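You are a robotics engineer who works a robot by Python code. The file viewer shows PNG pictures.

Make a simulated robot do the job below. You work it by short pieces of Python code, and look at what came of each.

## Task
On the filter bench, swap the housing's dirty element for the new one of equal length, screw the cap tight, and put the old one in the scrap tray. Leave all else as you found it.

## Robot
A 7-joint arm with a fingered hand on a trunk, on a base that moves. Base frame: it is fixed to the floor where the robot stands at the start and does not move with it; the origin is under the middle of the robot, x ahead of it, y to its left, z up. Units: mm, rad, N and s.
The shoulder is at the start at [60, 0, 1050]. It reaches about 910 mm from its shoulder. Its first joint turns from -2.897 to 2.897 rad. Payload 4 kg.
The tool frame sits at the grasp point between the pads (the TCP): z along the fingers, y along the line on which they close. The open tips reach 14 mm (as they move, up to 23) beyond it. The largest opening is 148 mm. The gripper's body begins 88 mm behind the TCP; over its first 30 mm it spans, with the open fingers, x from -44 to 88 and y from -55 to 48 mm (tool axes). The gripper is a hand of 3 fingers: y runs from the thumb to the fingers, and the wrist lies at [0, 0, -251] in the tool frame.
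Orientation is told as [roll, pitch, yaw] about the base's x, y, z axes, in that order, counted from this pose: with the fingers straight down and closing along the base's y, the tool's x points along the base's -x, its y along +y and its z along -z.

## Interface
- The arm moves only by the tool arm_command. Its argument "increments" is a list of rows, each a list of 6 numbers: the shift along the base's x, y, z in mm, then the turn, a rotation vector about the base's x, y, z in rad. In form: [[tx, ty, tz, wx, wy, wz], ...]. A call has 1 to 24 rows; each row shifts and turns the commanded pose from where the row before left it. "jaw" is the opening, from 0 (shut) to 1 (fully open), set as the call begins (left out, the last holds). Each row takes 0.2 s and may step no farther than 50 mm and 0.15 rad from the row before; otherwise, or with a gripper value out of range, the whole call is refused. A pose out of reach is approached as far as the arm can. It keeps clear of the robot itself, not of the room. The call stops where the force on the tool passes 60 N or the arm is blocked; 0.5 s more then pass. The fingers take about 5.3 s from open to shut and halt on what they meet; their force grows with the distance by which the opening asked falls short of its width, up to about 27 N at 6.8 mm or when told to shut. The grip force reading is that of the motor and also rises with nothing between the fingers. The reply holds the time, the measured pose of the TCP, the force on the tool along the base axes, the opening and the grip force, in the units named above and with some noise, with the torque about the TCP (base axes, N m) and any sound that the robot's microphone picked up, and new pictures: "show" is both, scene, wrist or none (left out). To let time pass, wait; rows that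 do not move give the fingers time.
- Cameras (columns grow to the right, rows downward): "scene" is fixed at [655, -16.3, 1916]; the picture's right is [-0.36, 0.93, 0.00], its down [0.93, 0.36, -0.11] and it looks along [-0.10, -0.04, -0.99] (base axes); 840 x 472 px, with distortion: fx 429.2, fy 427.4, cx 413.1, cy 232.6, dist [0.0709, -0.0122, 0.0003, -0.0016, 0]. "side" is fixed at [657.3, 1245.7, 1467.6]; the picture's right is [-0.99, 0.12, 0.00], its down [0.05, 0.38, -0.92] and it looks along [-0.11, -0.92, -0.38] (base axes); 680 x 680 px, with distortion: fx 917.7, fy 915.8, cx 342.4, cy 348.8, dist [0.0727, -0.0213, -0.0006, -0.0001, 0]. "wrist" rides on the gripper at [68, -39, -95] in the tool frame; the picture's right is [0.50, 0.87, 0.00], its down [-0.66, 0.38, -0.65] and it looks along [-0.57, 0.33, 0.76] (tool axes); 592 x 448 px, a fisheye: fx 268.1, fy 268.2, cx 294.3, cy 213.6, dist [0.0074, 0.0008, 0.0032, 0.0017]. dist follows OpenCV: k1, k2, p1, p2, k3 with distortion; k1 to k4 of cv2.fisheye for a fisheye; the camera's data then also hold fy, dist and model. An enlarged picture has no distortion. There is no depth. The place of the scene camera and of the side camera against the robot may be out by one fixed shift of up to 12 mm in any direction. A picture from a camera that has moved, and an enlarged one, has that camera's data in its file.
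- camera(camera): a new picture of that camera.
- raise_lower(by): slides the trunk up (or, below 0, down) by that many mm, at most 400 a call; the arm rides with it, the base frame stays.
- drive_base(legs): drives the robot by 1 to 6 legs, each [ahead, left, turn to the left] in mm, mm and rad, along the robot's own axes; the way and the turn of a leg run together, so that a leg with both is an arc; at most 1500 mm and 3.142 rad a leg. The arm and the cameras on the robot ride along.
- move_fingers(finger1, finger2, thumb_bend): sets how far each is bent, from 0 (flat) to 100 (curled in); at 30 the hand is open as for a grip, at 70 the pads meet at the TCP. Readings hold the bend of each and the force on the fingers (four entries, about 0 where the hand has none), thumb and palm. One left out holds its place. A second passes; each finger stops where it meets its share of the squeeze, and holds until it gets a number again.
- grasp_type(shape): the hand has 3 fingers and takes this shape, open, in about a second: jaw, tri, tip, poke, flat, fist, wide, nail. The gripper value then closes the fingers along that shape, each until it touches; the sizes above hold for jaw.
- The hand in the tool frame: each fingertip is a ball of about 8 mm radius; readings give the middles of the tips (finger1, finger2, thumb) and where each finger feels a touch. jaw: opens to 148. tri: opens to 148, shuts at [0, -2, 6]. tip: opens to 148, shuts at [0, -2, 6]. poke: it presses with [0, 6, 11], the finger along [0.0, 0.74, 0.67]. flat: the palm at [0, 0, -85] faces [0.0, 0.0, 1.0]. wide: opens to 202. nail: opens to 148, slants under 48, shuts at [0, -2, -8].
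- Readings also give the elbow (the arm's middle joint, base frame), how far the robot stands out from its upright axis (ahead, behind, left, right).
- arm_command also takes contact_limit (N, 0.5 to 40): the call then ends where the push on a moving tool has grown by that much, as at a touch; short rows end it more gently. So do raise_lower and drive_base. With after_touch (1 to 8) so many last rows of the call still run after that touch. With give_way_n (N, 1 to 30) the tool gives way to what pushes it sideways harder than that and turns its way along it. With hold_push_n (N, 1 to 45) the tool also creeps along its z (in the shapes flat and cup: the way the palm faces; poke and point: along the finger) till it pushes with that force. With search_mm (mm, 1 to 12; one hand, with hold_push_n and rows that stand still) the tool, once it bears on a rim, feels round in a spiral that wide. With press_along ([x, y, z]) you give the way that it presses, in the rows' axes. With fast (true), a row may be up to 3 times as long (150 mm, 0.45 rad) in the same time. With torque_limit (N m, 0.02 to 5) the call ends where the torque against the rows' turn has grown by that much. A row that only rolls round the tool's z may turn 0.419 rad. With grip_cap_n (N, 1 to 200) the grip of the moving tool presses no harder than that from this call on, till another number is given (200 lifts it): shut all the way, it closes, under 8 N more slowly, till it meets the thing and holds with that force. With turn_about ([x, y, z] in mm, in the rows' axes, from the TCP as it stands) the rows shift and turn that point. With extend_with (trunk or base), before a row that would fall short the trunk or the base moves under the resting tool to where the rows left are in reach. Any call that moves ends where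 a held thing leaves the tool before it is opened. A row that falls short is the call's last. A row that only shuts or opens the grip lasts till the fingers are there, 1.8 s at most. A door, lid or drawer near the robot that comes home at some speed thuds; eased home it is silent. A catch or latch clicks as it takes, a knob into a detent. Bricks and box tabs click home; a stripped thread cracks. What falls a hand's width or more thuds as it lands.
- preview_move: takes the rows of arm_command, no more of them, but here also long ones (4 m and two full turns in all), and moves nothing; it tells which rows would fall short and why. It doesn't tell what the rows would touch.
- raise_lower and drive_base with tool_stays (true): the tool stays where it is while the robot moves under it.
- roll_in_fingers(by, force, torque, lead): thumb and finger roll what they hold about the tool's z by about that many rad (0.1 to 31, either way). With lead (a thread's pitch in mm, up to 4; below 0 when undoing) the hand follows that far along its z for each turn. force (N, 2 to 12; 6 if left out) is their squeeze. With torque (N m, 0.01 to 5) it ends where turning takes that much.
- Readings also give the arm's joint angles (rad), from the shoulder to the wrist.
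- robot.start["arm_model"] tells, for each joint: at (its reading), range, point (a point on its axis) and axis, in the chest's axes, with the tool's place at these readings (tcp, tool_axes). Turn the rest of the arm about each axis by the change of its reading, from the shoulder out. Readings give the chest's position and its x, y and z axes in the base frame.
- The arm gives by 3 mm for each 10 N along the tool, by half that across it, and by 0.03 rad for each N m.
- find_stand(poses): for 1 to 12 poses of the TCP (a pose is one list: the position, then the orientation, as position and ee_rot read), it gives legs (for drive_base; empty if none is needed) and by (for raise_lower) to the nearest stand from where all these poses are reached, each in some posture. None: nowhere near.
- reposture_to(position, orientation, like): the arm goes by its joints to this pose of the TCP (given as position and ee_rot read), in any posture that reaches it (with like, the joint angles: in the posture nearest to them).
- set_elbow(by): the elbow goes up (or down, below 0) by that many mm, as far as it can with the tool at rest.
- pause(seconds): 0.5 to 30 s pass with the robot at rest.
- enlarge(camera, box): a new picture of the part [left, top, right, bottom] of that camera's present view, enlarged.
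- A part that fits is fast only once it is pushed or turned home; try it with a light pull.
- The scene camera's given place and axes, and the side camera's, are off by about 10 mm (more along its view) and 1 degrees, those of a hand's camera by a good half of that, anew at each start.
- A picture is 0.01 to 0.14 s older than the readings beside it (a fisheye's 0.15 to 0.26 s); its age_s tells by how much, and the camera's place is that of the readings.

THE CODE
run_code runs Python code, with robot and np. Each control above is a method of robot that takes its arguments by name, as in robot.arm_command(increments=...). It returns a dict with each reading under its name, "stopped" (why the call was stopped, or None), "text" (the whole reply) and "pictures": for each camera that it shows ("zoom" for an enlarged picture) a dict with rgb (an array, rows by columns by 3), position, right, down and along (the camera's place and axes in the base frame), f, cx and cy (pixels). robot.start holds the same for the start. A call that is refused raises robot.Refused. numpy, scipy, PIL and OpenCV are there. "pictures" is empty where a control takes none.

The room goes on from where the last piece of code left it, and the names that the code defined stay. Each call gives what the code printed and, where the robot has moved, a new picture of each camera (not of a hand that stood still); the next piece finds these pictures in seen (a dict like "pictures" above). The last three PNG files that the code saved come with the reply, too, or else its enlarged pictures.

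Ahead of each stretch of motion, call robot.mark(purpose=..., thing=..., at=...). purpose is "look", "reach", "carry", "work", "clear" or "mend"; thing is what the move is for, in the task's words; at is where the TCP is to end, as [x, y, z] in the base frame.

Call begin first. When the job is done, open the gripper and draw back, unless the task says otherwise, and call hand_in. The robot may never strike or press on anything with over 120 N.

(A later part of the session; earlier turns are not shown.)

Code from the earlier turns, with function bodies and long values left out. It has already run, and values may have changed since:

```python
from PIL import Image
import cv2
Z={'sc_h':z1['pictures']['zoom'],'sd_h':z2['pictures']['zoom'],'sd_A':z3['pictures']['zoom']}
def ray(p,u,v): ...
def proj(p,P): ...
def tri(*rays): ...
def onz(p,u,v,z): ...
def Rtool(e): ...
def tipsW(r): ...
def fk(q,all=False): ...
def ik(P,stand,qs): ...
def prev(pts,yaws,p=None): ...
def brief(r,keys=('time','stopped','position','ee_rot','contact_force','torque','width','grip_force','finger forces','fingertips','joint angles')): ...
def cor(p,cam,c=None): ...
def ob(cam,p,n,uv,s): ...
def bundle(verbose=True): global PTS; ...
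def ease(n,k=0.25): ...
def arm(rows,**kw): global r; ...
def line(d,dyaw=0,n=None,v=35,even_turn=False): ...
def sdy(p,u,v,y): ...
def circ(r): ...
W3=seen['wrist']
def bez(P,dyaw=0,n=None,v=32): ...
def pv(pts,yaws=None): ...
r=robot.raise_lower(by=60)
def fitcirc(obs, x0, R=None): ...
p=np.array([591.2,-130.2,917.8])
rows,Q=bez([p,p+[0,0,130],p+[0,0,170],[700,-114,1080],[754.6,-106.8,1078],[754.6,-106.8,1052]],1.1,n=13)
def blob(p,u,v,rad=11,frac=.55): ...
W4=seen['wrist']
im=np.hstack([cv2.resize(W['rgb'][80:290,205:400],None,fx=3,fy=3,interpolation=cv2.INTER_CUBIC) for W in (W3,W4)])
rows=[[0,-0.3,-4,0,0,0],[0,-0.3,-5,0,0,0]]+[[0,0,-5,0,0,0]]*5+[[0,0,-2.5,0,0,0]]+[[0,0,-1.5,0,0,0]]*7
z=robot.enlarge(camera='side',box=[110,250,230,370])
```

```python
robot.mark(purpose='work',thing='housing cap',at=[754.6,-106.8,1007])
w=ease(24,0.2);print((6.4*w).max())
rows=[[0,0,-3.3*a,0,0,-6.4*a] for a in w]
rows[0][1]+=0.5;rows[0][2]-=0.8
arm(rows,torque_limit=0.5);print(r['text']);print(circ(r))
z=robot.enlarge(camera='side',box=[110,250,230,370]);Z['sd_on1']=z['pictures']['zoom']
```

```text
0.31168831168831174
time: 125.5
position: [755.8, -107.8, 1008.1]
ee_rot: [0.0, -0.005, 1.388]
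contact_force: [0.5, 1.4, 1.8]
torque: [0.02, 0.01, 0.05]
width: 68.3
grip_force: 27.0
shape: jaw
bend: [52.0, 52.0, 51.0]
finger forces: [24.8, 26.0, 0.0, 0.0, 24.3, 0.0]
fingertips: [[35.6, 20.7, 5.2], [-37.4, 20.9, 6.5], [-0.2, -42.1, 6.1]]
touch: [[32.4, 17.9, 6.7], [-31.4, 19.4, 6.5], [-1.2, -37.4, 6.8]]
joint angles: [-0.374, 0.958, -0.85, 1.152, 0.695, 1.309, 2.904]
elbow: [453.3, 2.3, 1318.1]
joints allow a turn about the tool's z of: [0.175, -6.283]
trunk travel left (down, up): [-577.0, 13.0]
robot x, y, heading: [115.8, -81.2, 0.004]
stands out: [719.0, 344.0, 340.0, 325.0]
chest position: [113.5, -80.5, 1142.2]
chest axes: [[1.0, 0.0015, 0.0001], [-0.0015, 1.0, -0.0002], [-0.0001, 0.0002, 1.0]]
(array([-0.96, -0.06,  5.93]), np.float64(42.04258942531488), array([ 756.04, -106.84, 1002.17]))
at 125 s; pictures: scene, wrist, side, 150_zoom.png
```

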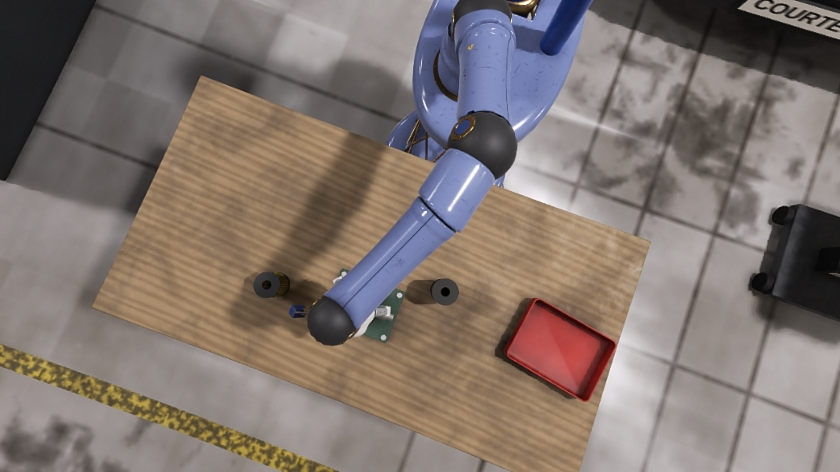

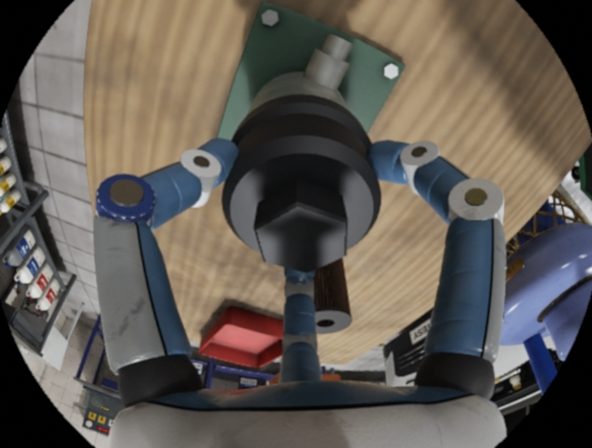

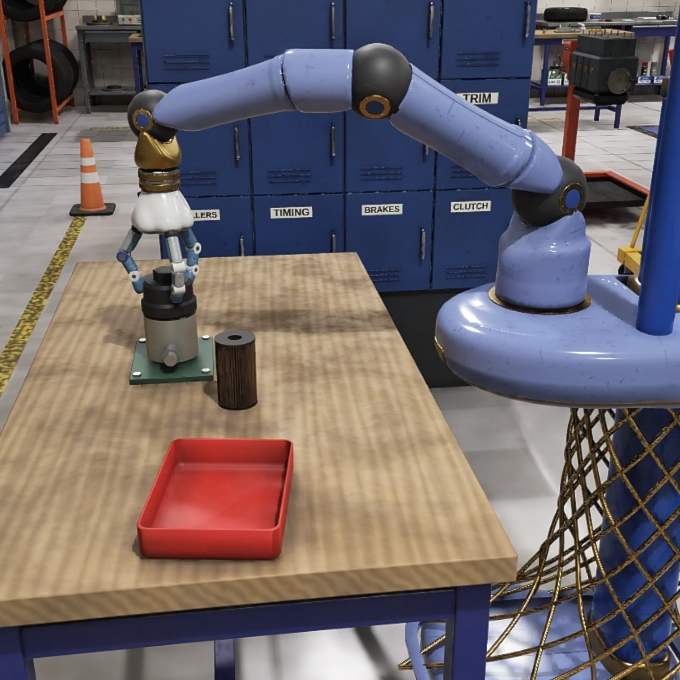

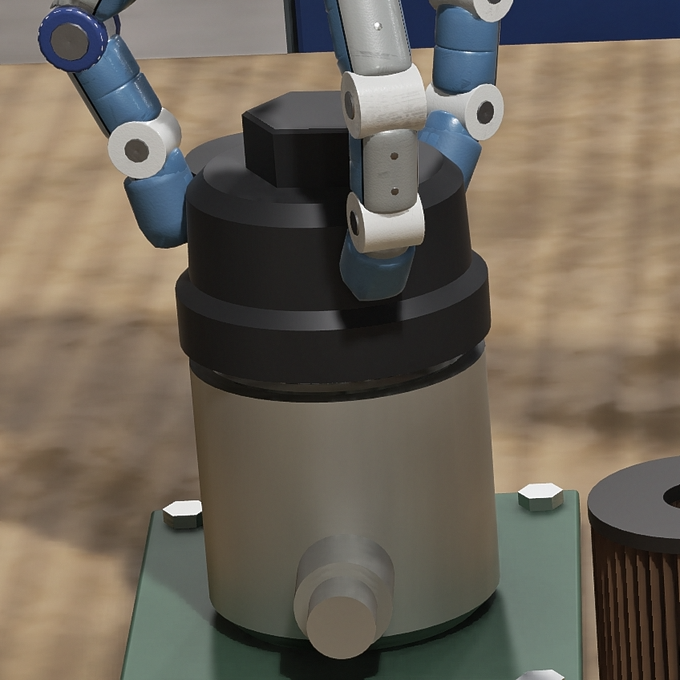

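```python
def rewind(ang,dz):
    robot.mark(purpose='reach',thing='housing cap',at=[754.6,-106.8,round(r['position'][2])])
    w=ease(19,0.12)
    arm([[0]*6]+[[0,0,dz*a,0,0,ang*a] for a in w],jaw=0.6);brief(r,('stopped','position','ee_rot','contact_force'))
    assert r['stopped'] is None
    arm([[0]*6]*2,jaw=0.0);brief(r);print(circ(r))
    assert min(np.array(r['finger forces'])[[0,1,4]])>15
rewind(6.45,0.8)
robot.mark(purpose='work',thing='housing cap',at=[754.6,-106.8,1005])
w=ease(22,0.15)
arm([[0,0,-3.2*a,0,0,-6.5*a] for a in w],torque_limit=0.6);print(r['text']);print(circ(r))
z=robot.enlarge(camera='side',box=[110,250,230,370]);Z['sd_on2']=z['pictures']['zoom']
```

```text
stopped None
position [755.0, -106.8, 1006.9]
ee_rot [0.003, 0.004, 1.561]
contact_force [-0.8, 1.3, 0.6]
time 132.7
stopped None
position [754.7, -107.1, 1006.4]
ee_rot [-0.005, 0.001, 1.562]
contact_force [1.9, -0.4, 0.0]
torque [-0.01, 0.0, 0.03]
width 69.3
grip_force 27.1
finger forces [22.4, 23.6, 0.0, 0.1, 24.8, 0.0]
fingertips [[36.2, 21.0, 5.9], [-38.0, 21.7, 6.3], [0.0, -42.1, 4.6]]
joint angles [0.307, 0.855, 0.487, 1.159, -0.386, 1.213, -2.965]
(array([-1.1 ,  0.46,  5.6 ]), np.float64(42.577337429183), array([ 754.27, -106.  , 1000.8 ]))
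time: 137.5
position: [754.6, -108.1, 1003.1]
ee_rot: [-0.004, 0.0, 1.348]
contact_force: [-1.0, 0.3, 0.4]
torque: [-0.01, 0.0, 0.0]
width: 69.3
grip_force: 27.5
shape: jaw
bend: [52.0, 51.0, 51.0]
finger forces: [23.3, 26.0, 0.0, 0.0, 25.3, 0.1]
fingertips: [[36.2, 21.0, 5.9], [-38.0, 21.7, 6.3], [0.0, -42.1, 4.6]]
touch: [[31.6, 20.2, 6.9], [-35.5, 19.2, 6.0], [1.8, -37.8, 5.7]]
joint angles: [-0.374, 0.96, -0.843, 1.162, 0.691, 1.292, 2.946]
elbow: [450.5, 2.5, 1313.6]
joints allow a turn about the tool's z of: [0.175, -6.283]
trunk travel left (down, up): [-577.0, 13.0]
robot x, y, heading: [115.8, -81.2, 0.004]
stands out: [719.0, 344.0, 340.0, 325.0]
chest position: [113.8, -80.8, 1142.5]
chest axes: [[1.0, 0.0015, -0.0001], [-0.0015, 1.0, -0.0001], [0.0001, 0.0001, 1.0]]
(array([-1.1 ,  0.46,  5.6 ]), np.float64(42.577337429183), array([ 754.41, -106.93,  997.5 ]))
at 138 s; pictures: scene, wrist, side, 155_zoom.png
```

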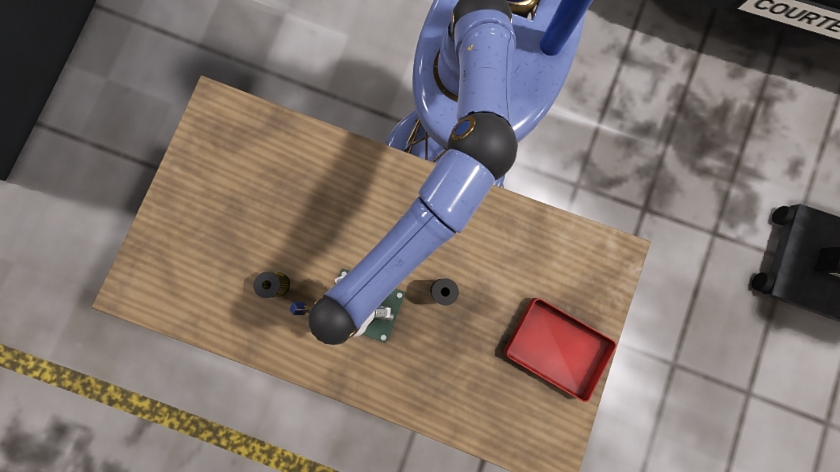

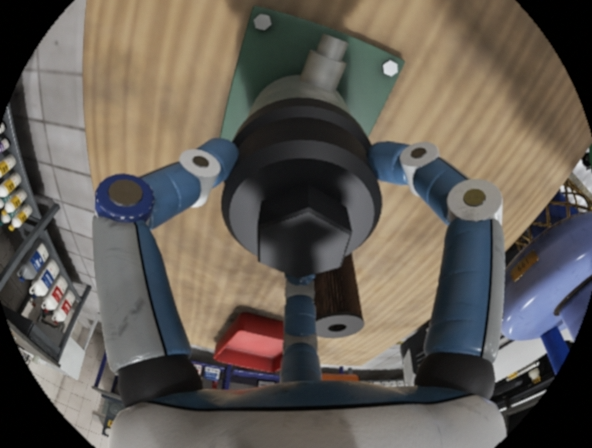

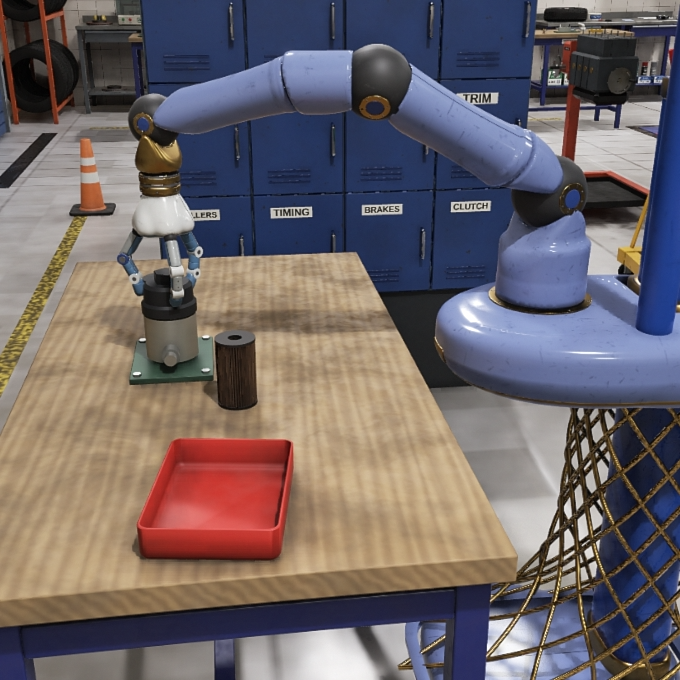

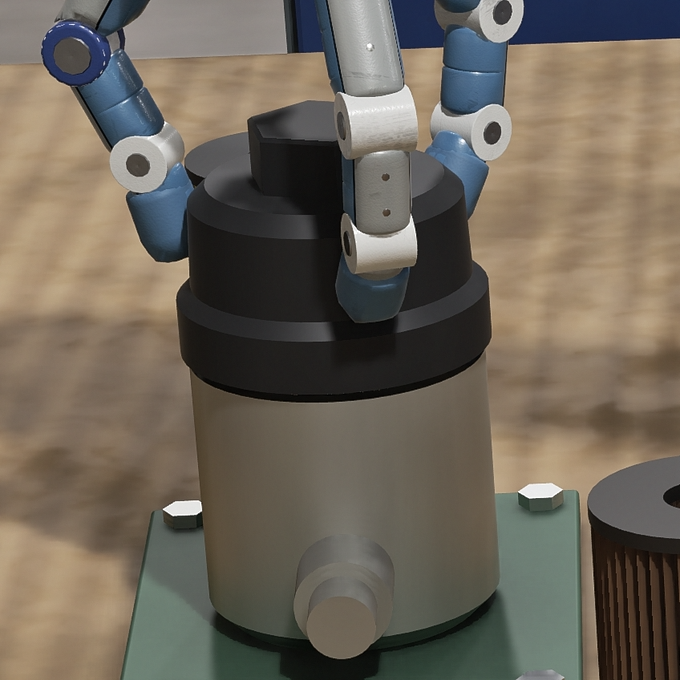

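```python
rewind(6.5,1.5);yaw_s3=r['ee_rot'][2];W5=robot.camera(camera='wrist')['pictures']['wrist']
robot.mark(purpose='work',thing='housing cap',at=[754.6,-106.8,1002])
aa=[0.15,0.28]+[0.36]*12+[0.3,0.25,0.2,0.17,0.15,0.14,0.13,0.12,0.12,0.12];print(sum(aa),len(aa))
arm([[0,0,-0.48*a,0,0,-a] for a in aa],torque_limit=0.8);print(r['text']);print(circ(r))
print('turned',(yaw_s3-r['ee_rot'][2])%(2*np.pi))
z=robot.enlarge(camera='side',box=[110,250,230,370]);Z['sd_on3']=z['pictures']['zoom']
```

```text
stopped None
position [756.1, -106.9, 1006.6]
ee_rot [0.002, 0.006, 1.568]
contact_force [0.2, -0.1, 0.4]
time 144.5
stopped None
position [756.0, -106.9, 1006.3]
ee_rot [0.004, 0.002, 1.561]
contact_force [1.7, -0.3, -0.9]
torque [0.03, -0.01, 0.01]
width 67.2
grip_force 26.9
finger forces [22.4, 23.4, 0.0, 0.1, 25.1, 0.0]
fingertips [[34.8, 20.3, 6.3], [-37.0, 21.0, 6.0], [-0.4, -40.6, 4.9]]
joint angles [0.291, 0.859, 0.463, 1.148, -0.37, 1.216, -2.972]
(array([-1.3 ,  0.54,  5.73]), np.float64(41.15041430747354), array([ 755.45, -105.61, 1000.57]))
6.45 24
time: 149.4
position: [755.8, -105.3, 1002.2]
ee_rot: [0.001, 0.0, 1.805]
contact_force: [-0.8, 1.6, 0.5]
torque: [-0.03, 0.07, 0.83]
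width: 66.9
grip_force: 26.7
shape: jaw
bend: [52.0, 52.0, 52.0]
finger forces: [25.1, 25.6, 0.1, 0.0, 25.5, 0.1]
fingertips: [[37.9, 18.4, 6.1], [-33.6, 24.1, 5.9], [-0.4, -40.6, 4.9]]
touch: [[33.8, 15.7, 5.2], [-29.9, 20.2, 5.8], [0.1, -36.1, 5.9]]
joint angles: [-0.339, 0.935, -0.752, 1.155, 0.614, 1.269, 2.531]
elbow: [450.7, -8.1, 1321.0]
joints allow a turn about the tool's z of: [0.524, -6.109]
trunk travel left (down, up): [-578.0, 12.0]
robot x, y, heading: [115.8, -81.2, 0.004]
stands out: [719.0, 344.0, 340.0, 325.0]
chest position: [114.3, -80.9, 1143.8]
chest axes: [[1.0, 0.0013, 0.0], [-0.0013, 1.0, -0.0004], [0.0, 0.0004, 1.0]]
stopped in row 22: the torque grew by the amount asked; the commanded pose is now the measured one
(array([0.51, 0.74, 5.63]), np.float64(41.34758808458209), array([ 755.2 , -105.97,  996.57]))
turned 6.0391853071795865
at 149 s; pictures: scene, wrist, side, 161_zoom.png
```

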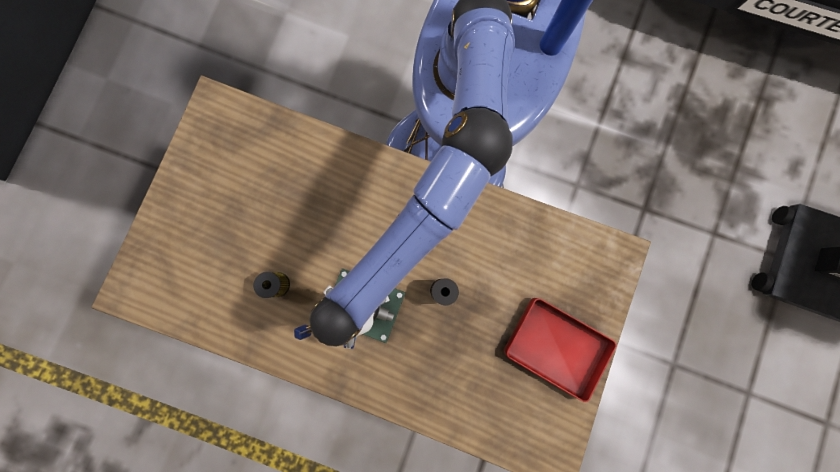

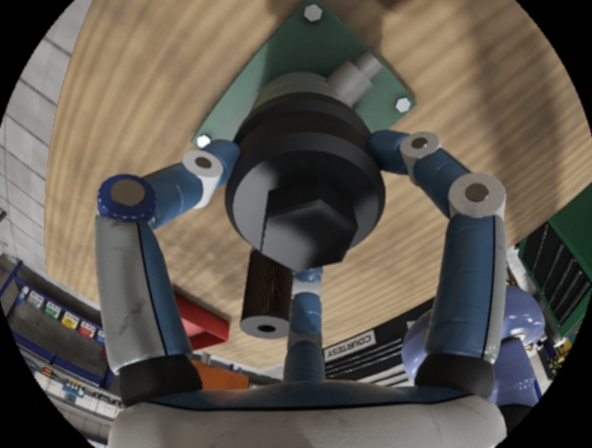

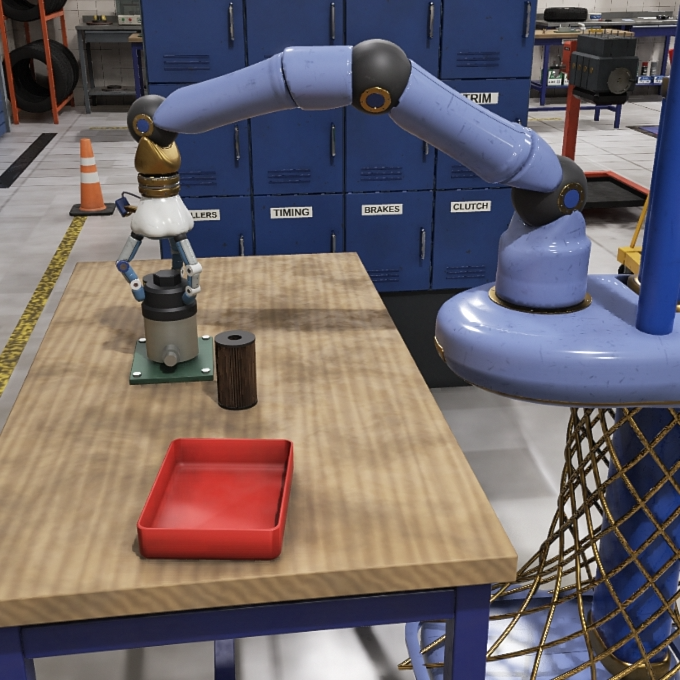

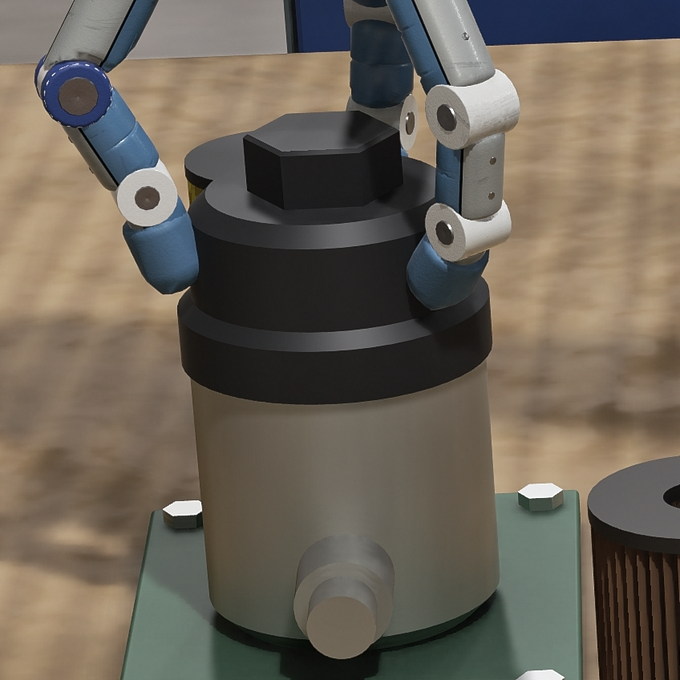

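```python
robot.mark(purpose='work',thing='housing cap',at=[755,-106,1002])
arm([[0,0,0,0,0,-0.02]]*8,torque_limit=0.45);print(r['text'])
z=robot.enlarge(camera='side',box=[110,250,230,370]);Z['sd_on4']=z['pictures']['zoom']
im=np.vstack([cv2.resize(Z[k]['rgb'][100:220,230:420],None,fx=3,fy=3,interpolation=cv2.INTER_CUBIC) for k in ('sd_grip0','sd_on3','sd_on4')])
Image.fromarray((255*(im/255.)**.5).astype('uint8')).save('cmp2.png')
for k in ('sd_grip0','sd_on3','sd_on4'):
    g=Z[k]['rgb'].astype(float).mean(2);print(k,g[165:200,276:288].mean(0),g[398:410,320:350].mean(1))
```

```text
time: 150.5
position: [755.8, -105.3, 1002.2]
ee_rot: [0.002, 0.001, 1.805]
contact_force: [-0.9, -0.5, 0.2]
torque: [-0.01, -0.01, 1.1]
width: 66.8
grip_force: 26.5
shape: jaw
bend: [52.0, 52.0, 52.0]
finger forces: [25.1, 25.6, 0.0, 0.0, 25.7, 0.0]
fingertips: [[37.4, 19.0, 6.5], [-33.6, 24.1, 5.9], [-0.4, -40.6, 4.9]]
touch: [[34.3, 17.2, 6.2], [-29.7, 21.3, 5.9], [0.0, -36.0, 6.6]]
joint angles: [-0.339, 0.937, -0.752, 1.154, 0.611, 1.271, 2.534]
elbow: [450.7, -8.1, 1321.0]
joints allow a turn about the tool's z of: [0.524, -6.283]
trunk travel left (down, up): [-578.0, 12.0]
robot x, y, heading: [115.9, -81.2, 0.004]
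stands out: [720.0, 344.0, 340.0, 325.0]
chest position: [114.4, -81.2, 1143.7]
chest axes: [[1.0, 0.0013, 0.0], [-0.0013, 1.0, -0.0001], [0.0, 0.0001, 1.0]]
stopped in row 4: the torque grew by the amount asked; the commanded pose is now the measured one
sd_grip0 [19.88 19.81 19.74 19.07 21.98 27.   30.79 30.65 30.11 30.26 29.92 30.09] [30.4  30.2  30.38 30.71 27.38 40.43 80.99 88.71 85.12 86.03 86.92 88.76]
sd_on3 [18.81 18.96 18.7  18.41 17.89 20.92 25.85 29.89 29.48 29.27 29.22 29.28] [29.9  29.86 29.89 30.03 27.46 39.43 79.83 86.69 83.48 84.06 85.39 86.59]
sd_on4 [19.92 19.96 20.15 19.92 20.18 22.12 26.32 29.62 29.45 29.19 29.32 29.1 ] [30.29 29.81 29.96 30.02 27.72 39.09 79.48 86.7  83.2  84.32 85.41 87.02]
at 151 s; pictures: scene, wrist, side, cmp2.png
```

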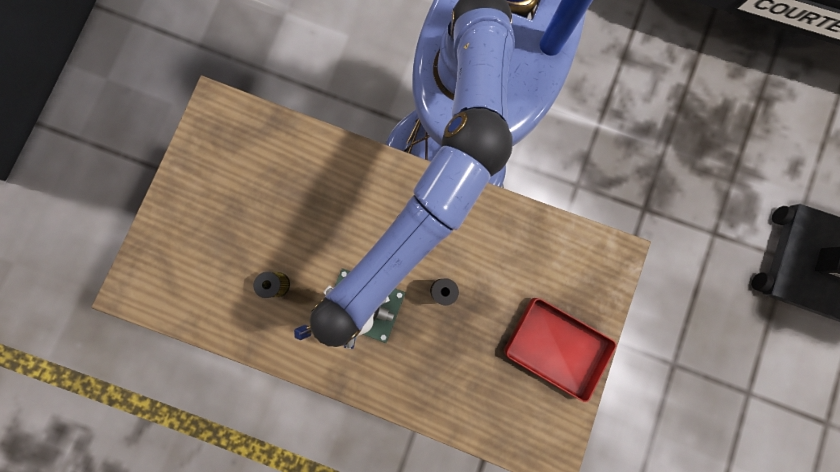

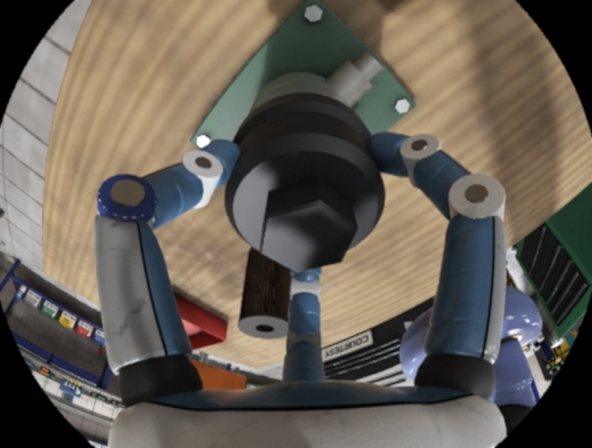

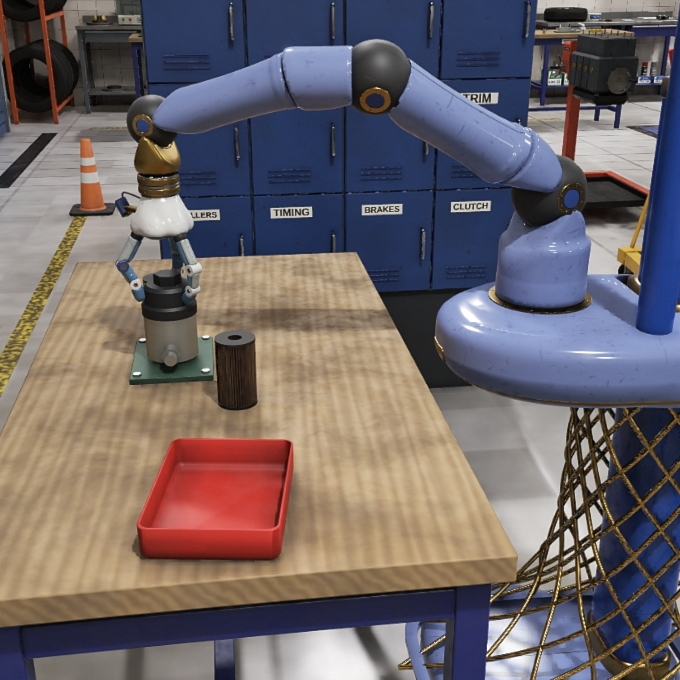

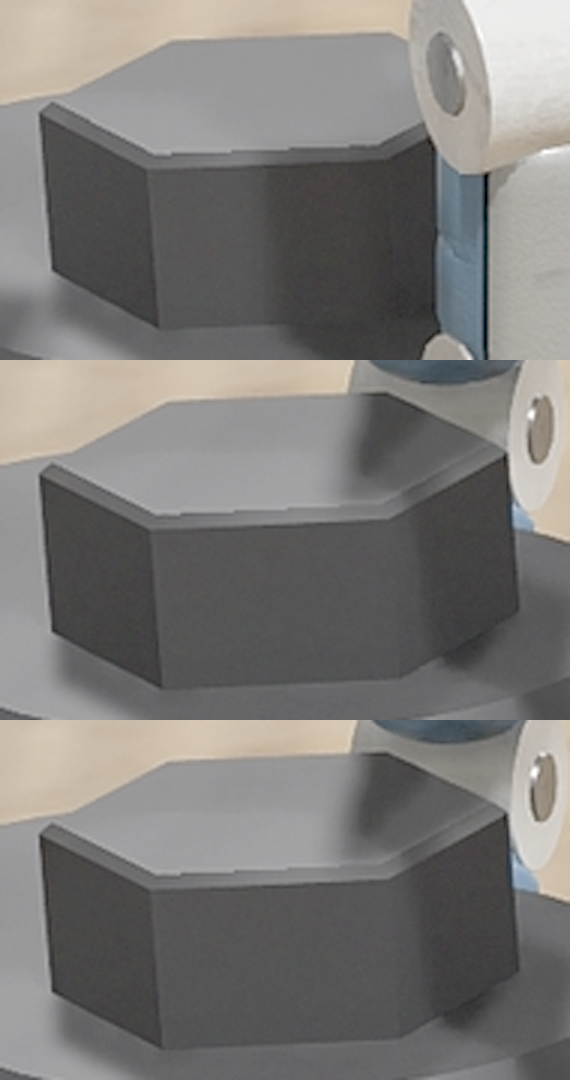

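```python
robot.mark(purpose='clear',thing='housing cap',at=[755,-106,1002])
arm([[0]*6],jaw=0.64);brief(r,('stopped','position','ee_rot','width','finger forces'))
assert r['width']>88
p=np.array(r['position'])
robot.mark(purpose='reach',thing='old element',at=[656,50.2,973])
rows,Q=bez([p,p+[0,0,70],p+[0,0,85],[656,50.2,1085],[656,50.2,1070],[656,50.2,1008]],0.5,n=12);print(Q)
arm(rows);brief(r)
z=robot.enlarge(camera='side',box=[170,300,300,430]);Z['sd_old2']=z['pictures']['zoom']
z=robot.enlarge(camera='wrist',box=[215,45,390,235]);Z['wr_old2']=z['pictures']['zoom']
```

```text
stopped None
position [755.9, -104.9, 1001.8]
ee_rot [0.004, 0.0, 1.774]
width 94.7
finger forces [0.0, 0.0, 0.0, 0.0, 0.1, 0.1]
[[ 755.9  -104.9  1001.8 ]
 [ 755.88 -104.87 1010.6 ]
 [ 755.3  -103.98 1028.61]
 [ 749.71  -95.29 1053.45]
 [ 737.09  -75.7  1068.03]
 [ 722.46  -52.98 1074.25]
 [ 707.46  -29.7  1076.14]
 [ 692.45   -6.39 1074.81]
 [ 677.68   16.54 1069.72]
 [ 664.2    37.47 1057.81]
 [ 656.87   48.85 1034.76]
 [ 656.03   50.16 1016.8 ]
 [ 656.     50.2  1008.  ]]
time 154.8
stopped None
position [657.3, 47.9, 1008.2]
ee_rot [0.004, 0.002, 2.279]
contact_force [0.6, -0.3, 0.3]
torque [0.04, 0.03, -0.01]
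width 94.8
grip_force 0.1
finger forces [0.0, 0.0, 0.1, 0.0, 0.0, 0.1]
fingertips [[48.7, 27.8, 6.4], [-47.8, 27.8, 5.8], [-0.1, -54.9, 6.0]]
joint angles [-0.737, 0.663, -0.682, 1.593, 0.459, 1.052, 2.361]
at 155 s; pictures: scene, wrist, side, 168_zoom.png, 169_zoom.png
```

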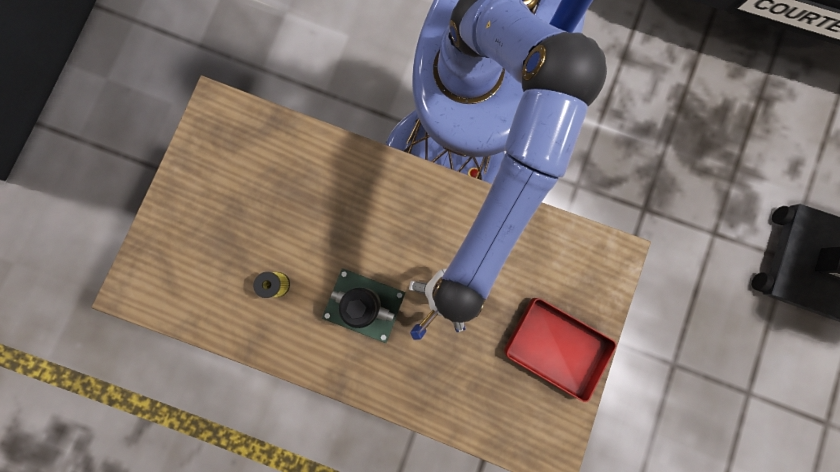

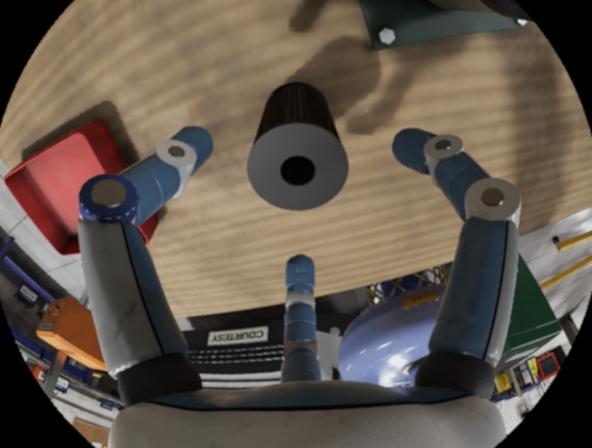

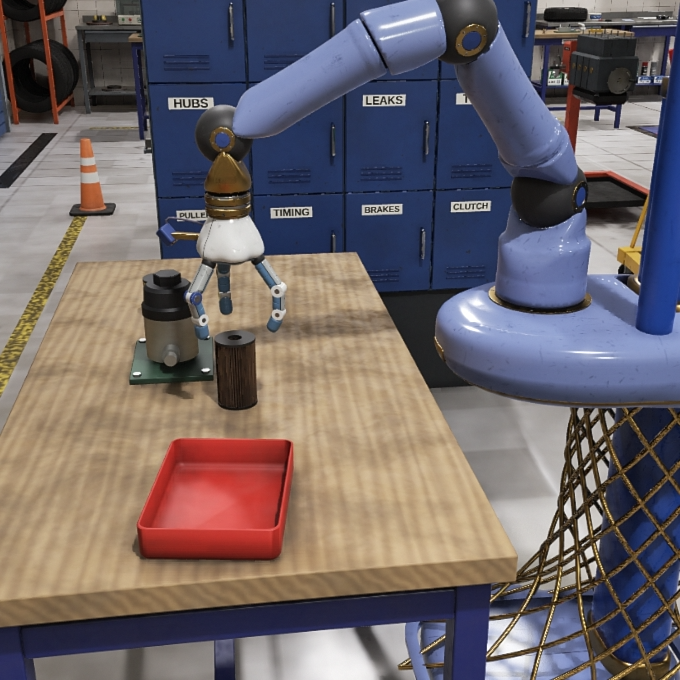

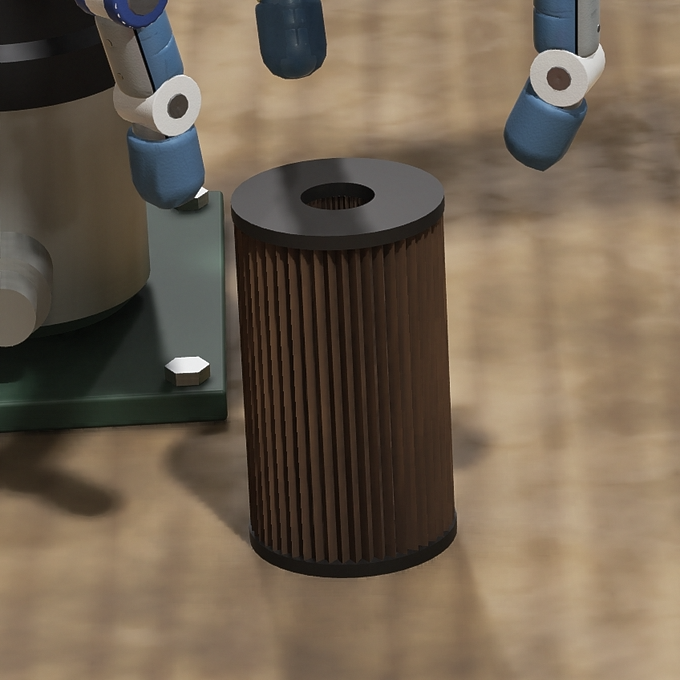

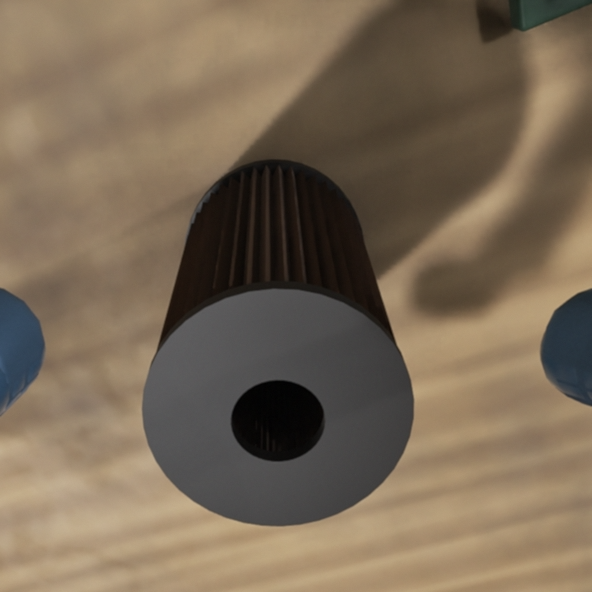

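```python
c=tri(ray(cor(Z['sd_old2'],'side'),337.5,196.5),ray(cor(Z['wr_old2'],'wrist'),278,422));print(c)
robot.mark(purpose='reach',thing='old element',at=[656,50.2,973])
arm(line([-0.5,1.7,-35],0,4),jaw=0.52,grip_cap_n=15);brief(r,('stopped','position','contact_force','finger forces','width'))
assert r['stopped'] is None and max(r['finger forces'])<1
arm([[0]*6]*2,jaw=0.0);brief(r);print(circ(r))
assert min(np.array(r['finger forces'])[[0,1,4]])>5 and 48<r['width']<58
p=np.array(r['position'])
robot.mark(purpose='carry',thing='old element',at=[674,320,976])
rows,Q=bez([p,p+[0,0,75],p+[2,40,95],[674,320,1070],[674,320,1060],[674,320,1010]],0.7,n=14);print(Q)
t=robot.preview_move(increments=[[float(a) for a in x] for x in rows]+[[0,0,-40,0,0,0]])['text'];print(t)
assert t.startswith('every')
arm(rows);brief(r)
z=robot.enlarge(camera='side',box=[120,380,310,570])
```

```text
(array([657.48,  50.8 , 980.85]), [1.0558656411869909, 1.0558656411872753])
stopped None
position [656.4, 50.4, 972.5]
contact_force [-0.2, 0.4, 0.4]
finger forces [0.1, 0.0, 0.0, 0.0, 0.1, 0.0]
width 75.7
time 158.0
stopped None
position [655.9, 50.7, 971.8]
ee_rot [0.004, 0.004, 2.277]
contact_force [0.1, 0.3, 0.2]
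torque [0.01, 0.0, 0.02]
width 51.2
grip_force 14.7
finger forces [12.2, 12.5, 0.0, 0.0, 13.3, 0.0]
fingertips [[28.9, 17.0, 4.8], [-27.3, 16.8, 5.0], [0.1, -32.2, 5.5]]
joint angles [-0.721, 0.71, -0.651, 1.632, 0.494, 0.972, 2.337]
(array([0.86, 0.39, 5.1 ]), np.float64(32.593942284170716), array([656.16,  49.77, 966.71]))
[[ 655.9    50.7   971.8 ]
 [ 655.91   50.96  980.57]
 [ 656.07   53.68  997.66]
 [ 656.83   66.14 1020.07]
 [ 658.39   90.5  1037.14]
 [ 660.24  118.61 1047.24]
 [ 662.19  147.84 1053.51]
 [ 664.19  177.48 1057.34]
 [ 666.22  207.31 1059.3 ]
 [ 668.27  237.2  1059.46]
 [ 670.32  267.01 1057.32]
 [ 672.34  296.15 1050.9 ]
 [ 673.74  316.23 1035.57]
 [ 673.99  319.89 1018.77]
 [ 674.    320.   1010.  ]]
every row is in reach
fingertips at the last pose, as now bent (base frame): [[699.0, 299.0, 967.0], [643.0, 308.0, 967.0], [679.0, 352.0, 967.0]]
time 161.3
stopped None
position [674.9, 320.9, 1010.5]
ee_rot [0.003, -0.006, 2.977]
contact_force [0.1, 0.7, -0.8]
torque [0.03, -0.03, 0.01]
width 50.8
grip_force 15.2
finger forces [11.8, 12.9, 0.0, 0.0, 13.8, 0.0]
fingertips [[28.9, 17.0, 4.8], [-28.5, 15.7, 4.9], [-0.6, -32.1, 6.5]]
joint angles [-0.796, 1.131, -0.445, 0.574, 0.403, 1.489, 2.297]
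at 161 s; pictures: scene, wrist, side, 175_zoom.png
```

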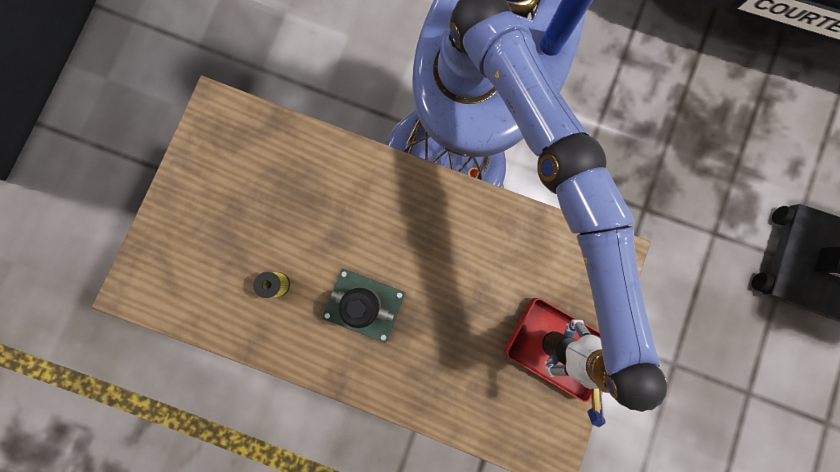

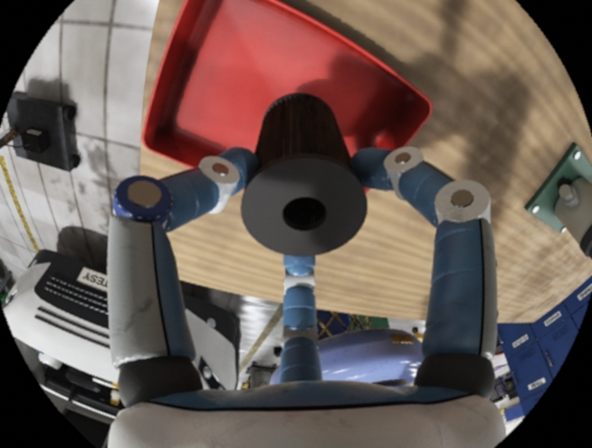

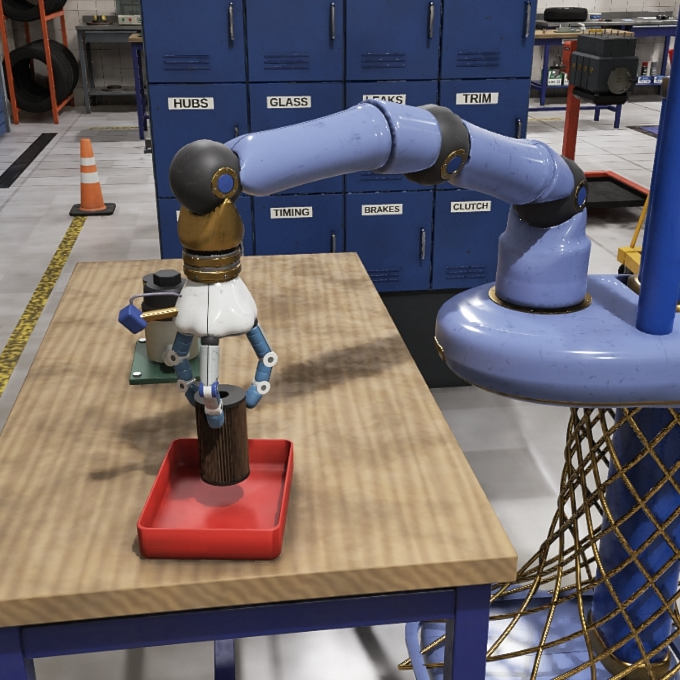

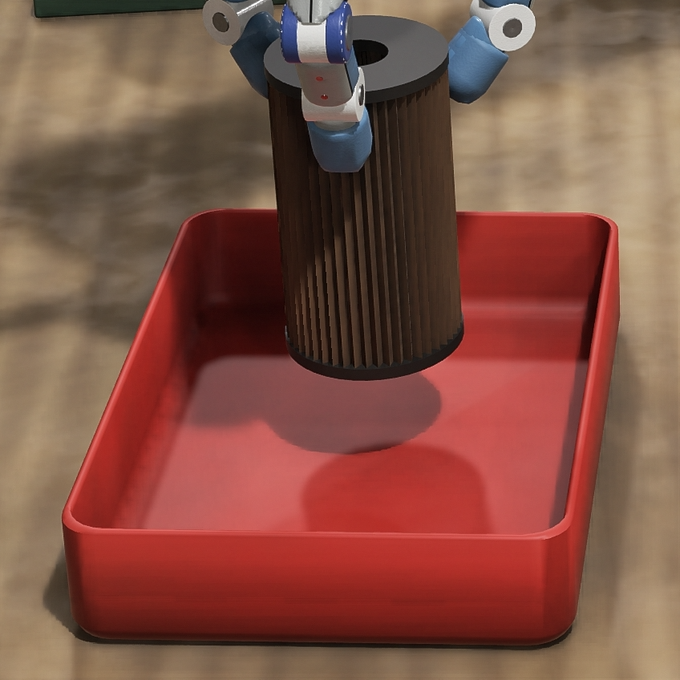

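```python
robot.mark(purpose='carry',thing='old element',at=[674,320,975])
arm([[0,0,-5,0,0,0]]*5+[[0,0,-3,0,0,0]]+[[0,0,-1.5,0,0,0]]*10,contact_limit=3);print(r['text'])
z=robot.enlarge(camera='side',box=[120,380,310,570])
```

```text
time: 164.6
position: [674.2, 321.1, 976.3]
ee_rot: [0.003, -0.004, 2.977]
contact_force: [-0.6, 0.8, -0.2]
torque: [0.0, 0.05, 0.01]
width: 50.7
grip_force: 15.2
shape: jaw
bend: [57.0, 57.0, 57.0]
finger forces: [13.5, 12.6, 0.0, 0.0, 14.5, 0.1]
fingertips: [[28.5, 15.4, 5.5], [-28.2, 15.5, 4.9], [-0.6, -32.1, 6.5]]
touch: [[23.7, 13.7, 5.0], [-23.8, 13.6, 5.3], [0.1, -26.5, 5.6]]
joint angles: [-0.813, 1.141, -0.438, 0.668, 0.405, 1.389, 2.279]
elbow: [403.2, 140.3, 1252.2]
joints allow a turn about the tool's z of: [0.698, -5.585]
trunk travel left (down, up): [-578.0, 12.0]
robot x, y, heading: [115.8, -81.2, 0.004]
stands out: [661.0, 344.0, 474.0, 325.0]
chest position: [114.5, -81.0, 1143.7]
chest axes: [[1.0, 0.0015, -0.0001], [-0.0015, 1.0, -0.0002], [0.0001, 0.0002, 1.0]]
stopped in row 14: the force on the tool changed by as much as was asked; the commanded pose now lies on the row's line, as far along as the tool got
at 165 s; pictures: scene, wrist, side, 178_zoom.png
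```

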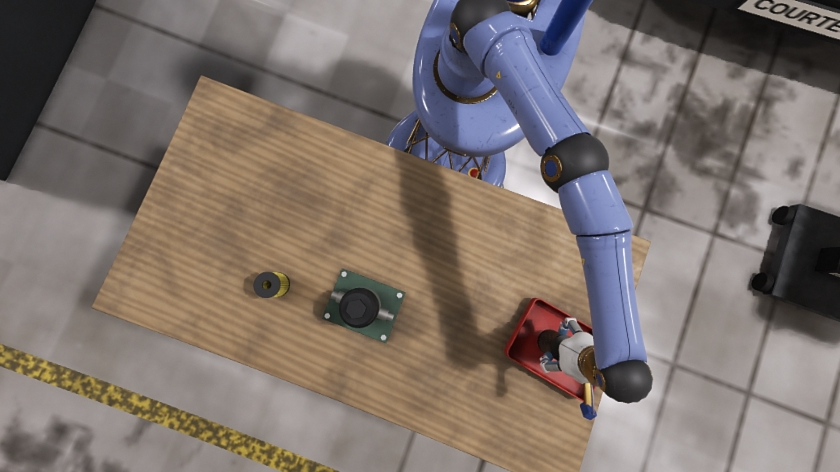

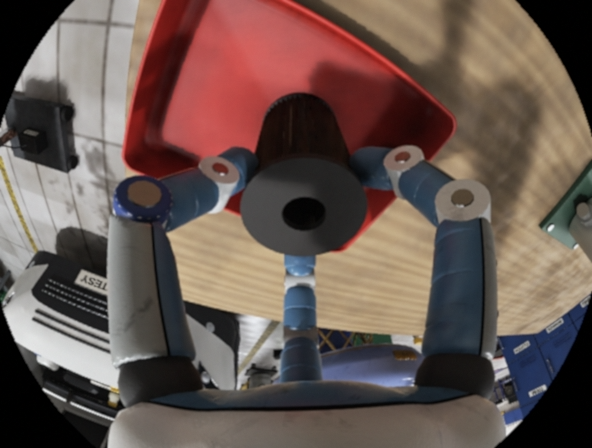

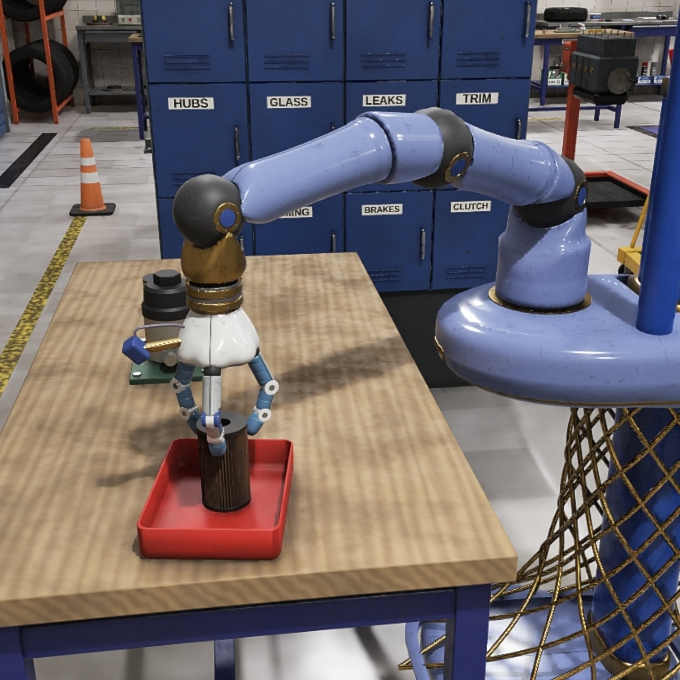

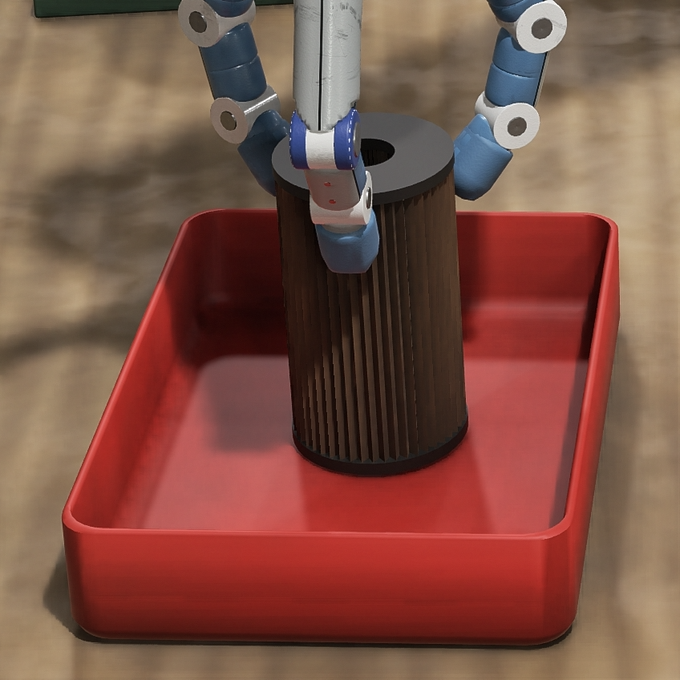

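```python
p=np.array(r['position'])
robot.mark(purpose='clear',thing='old element',at=[540,210,1130])
rows,Q=bez([p,p+[0,0,60],p+[0,0,100],[540,210,1130]],0,n=10);print(Q)
rows=[[0]*6]*7+rows
t=robot.preview_move(increments=[[float(a) for a in x] for x in rows])['text'];print(t);assert t.startswith('every')
arm(rows,jaw=1.0);print(r['text'])
z=robot.enlarge(camera='side',box=[110,250,230,370])
z=robot.enlarge(camera='side',box=[120,380,310,570])
z=robot.enlarge(camera='scene',box=[240,240,420,360])
```

```text
[[ 674.2   321.1   976.3 ]
 [ 674.17  321.07  987.22]
 [ 673.09  320.18 1010.56]
 [ 665.91  314.24 1040.15]
 [ 650.71  301.65 1064.11]
 [ 631.17  285.48 1082.2 ]
 [ 609.86  267.83 1096.58]
 [ 587.72  249.51 1108.73]
 [ 565.14  230.82 1119.41]
 [ 548.03  216.65 1126.74]
 [ 540.    210.   1130.  ]]
every row is in reach
fingertips at the last pose, as now bent (base frame): [[565.0, 189.0, 1124.0], [509.0, 198.0, 1124.0], [545.0, 241.0, 1123.0]]
time: 170.1
position: [538.6, 211.1, 1127.8]
ee_rot: [0.005, 0.005, 2.976]
contact_force: [0.2, 0.3, 0.1]
torque: [-0.01, -0.02, -0.02]
width: 148.1
grip_force: 0.1
shape: jaw
bend: [30.0, 29.0, 30.0]
finger forces: [0.1, 0.0, 0.0, 0.0, 0.0, 0.1]
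fingertips: [[70.6, 41.7, 5.7], [-70.3, 40.7, 5.7], [-0.9, -82.2, 5.6]]
joint angles: [-1.08, 0.387, -0.539, 1.546, 0.199, 1.264, 2.25]
elbow: [262.2, 47.2, 1441.7]
joints allow a turn about the tool's z of: [1.396, -5.585]
trunk travel left (down, up): [-578.0, 12.0]
robot x, y, heading: [115.8, -81.2, 0.004]
stands out: [526.0, 344.0, 382.0, 325.0]
chest position: [114.5, -81.0, 1143.7]
chest axes: [[1.0, 0.0016, -0.0002], [-0.0016, 1.0, -0.0003], [0.0002, 0.0003, 1.0]]
at 170 s; pictures: scene, wrist, side, 182_zoom.png, 183_zoom.png, 184_zoom.png
```

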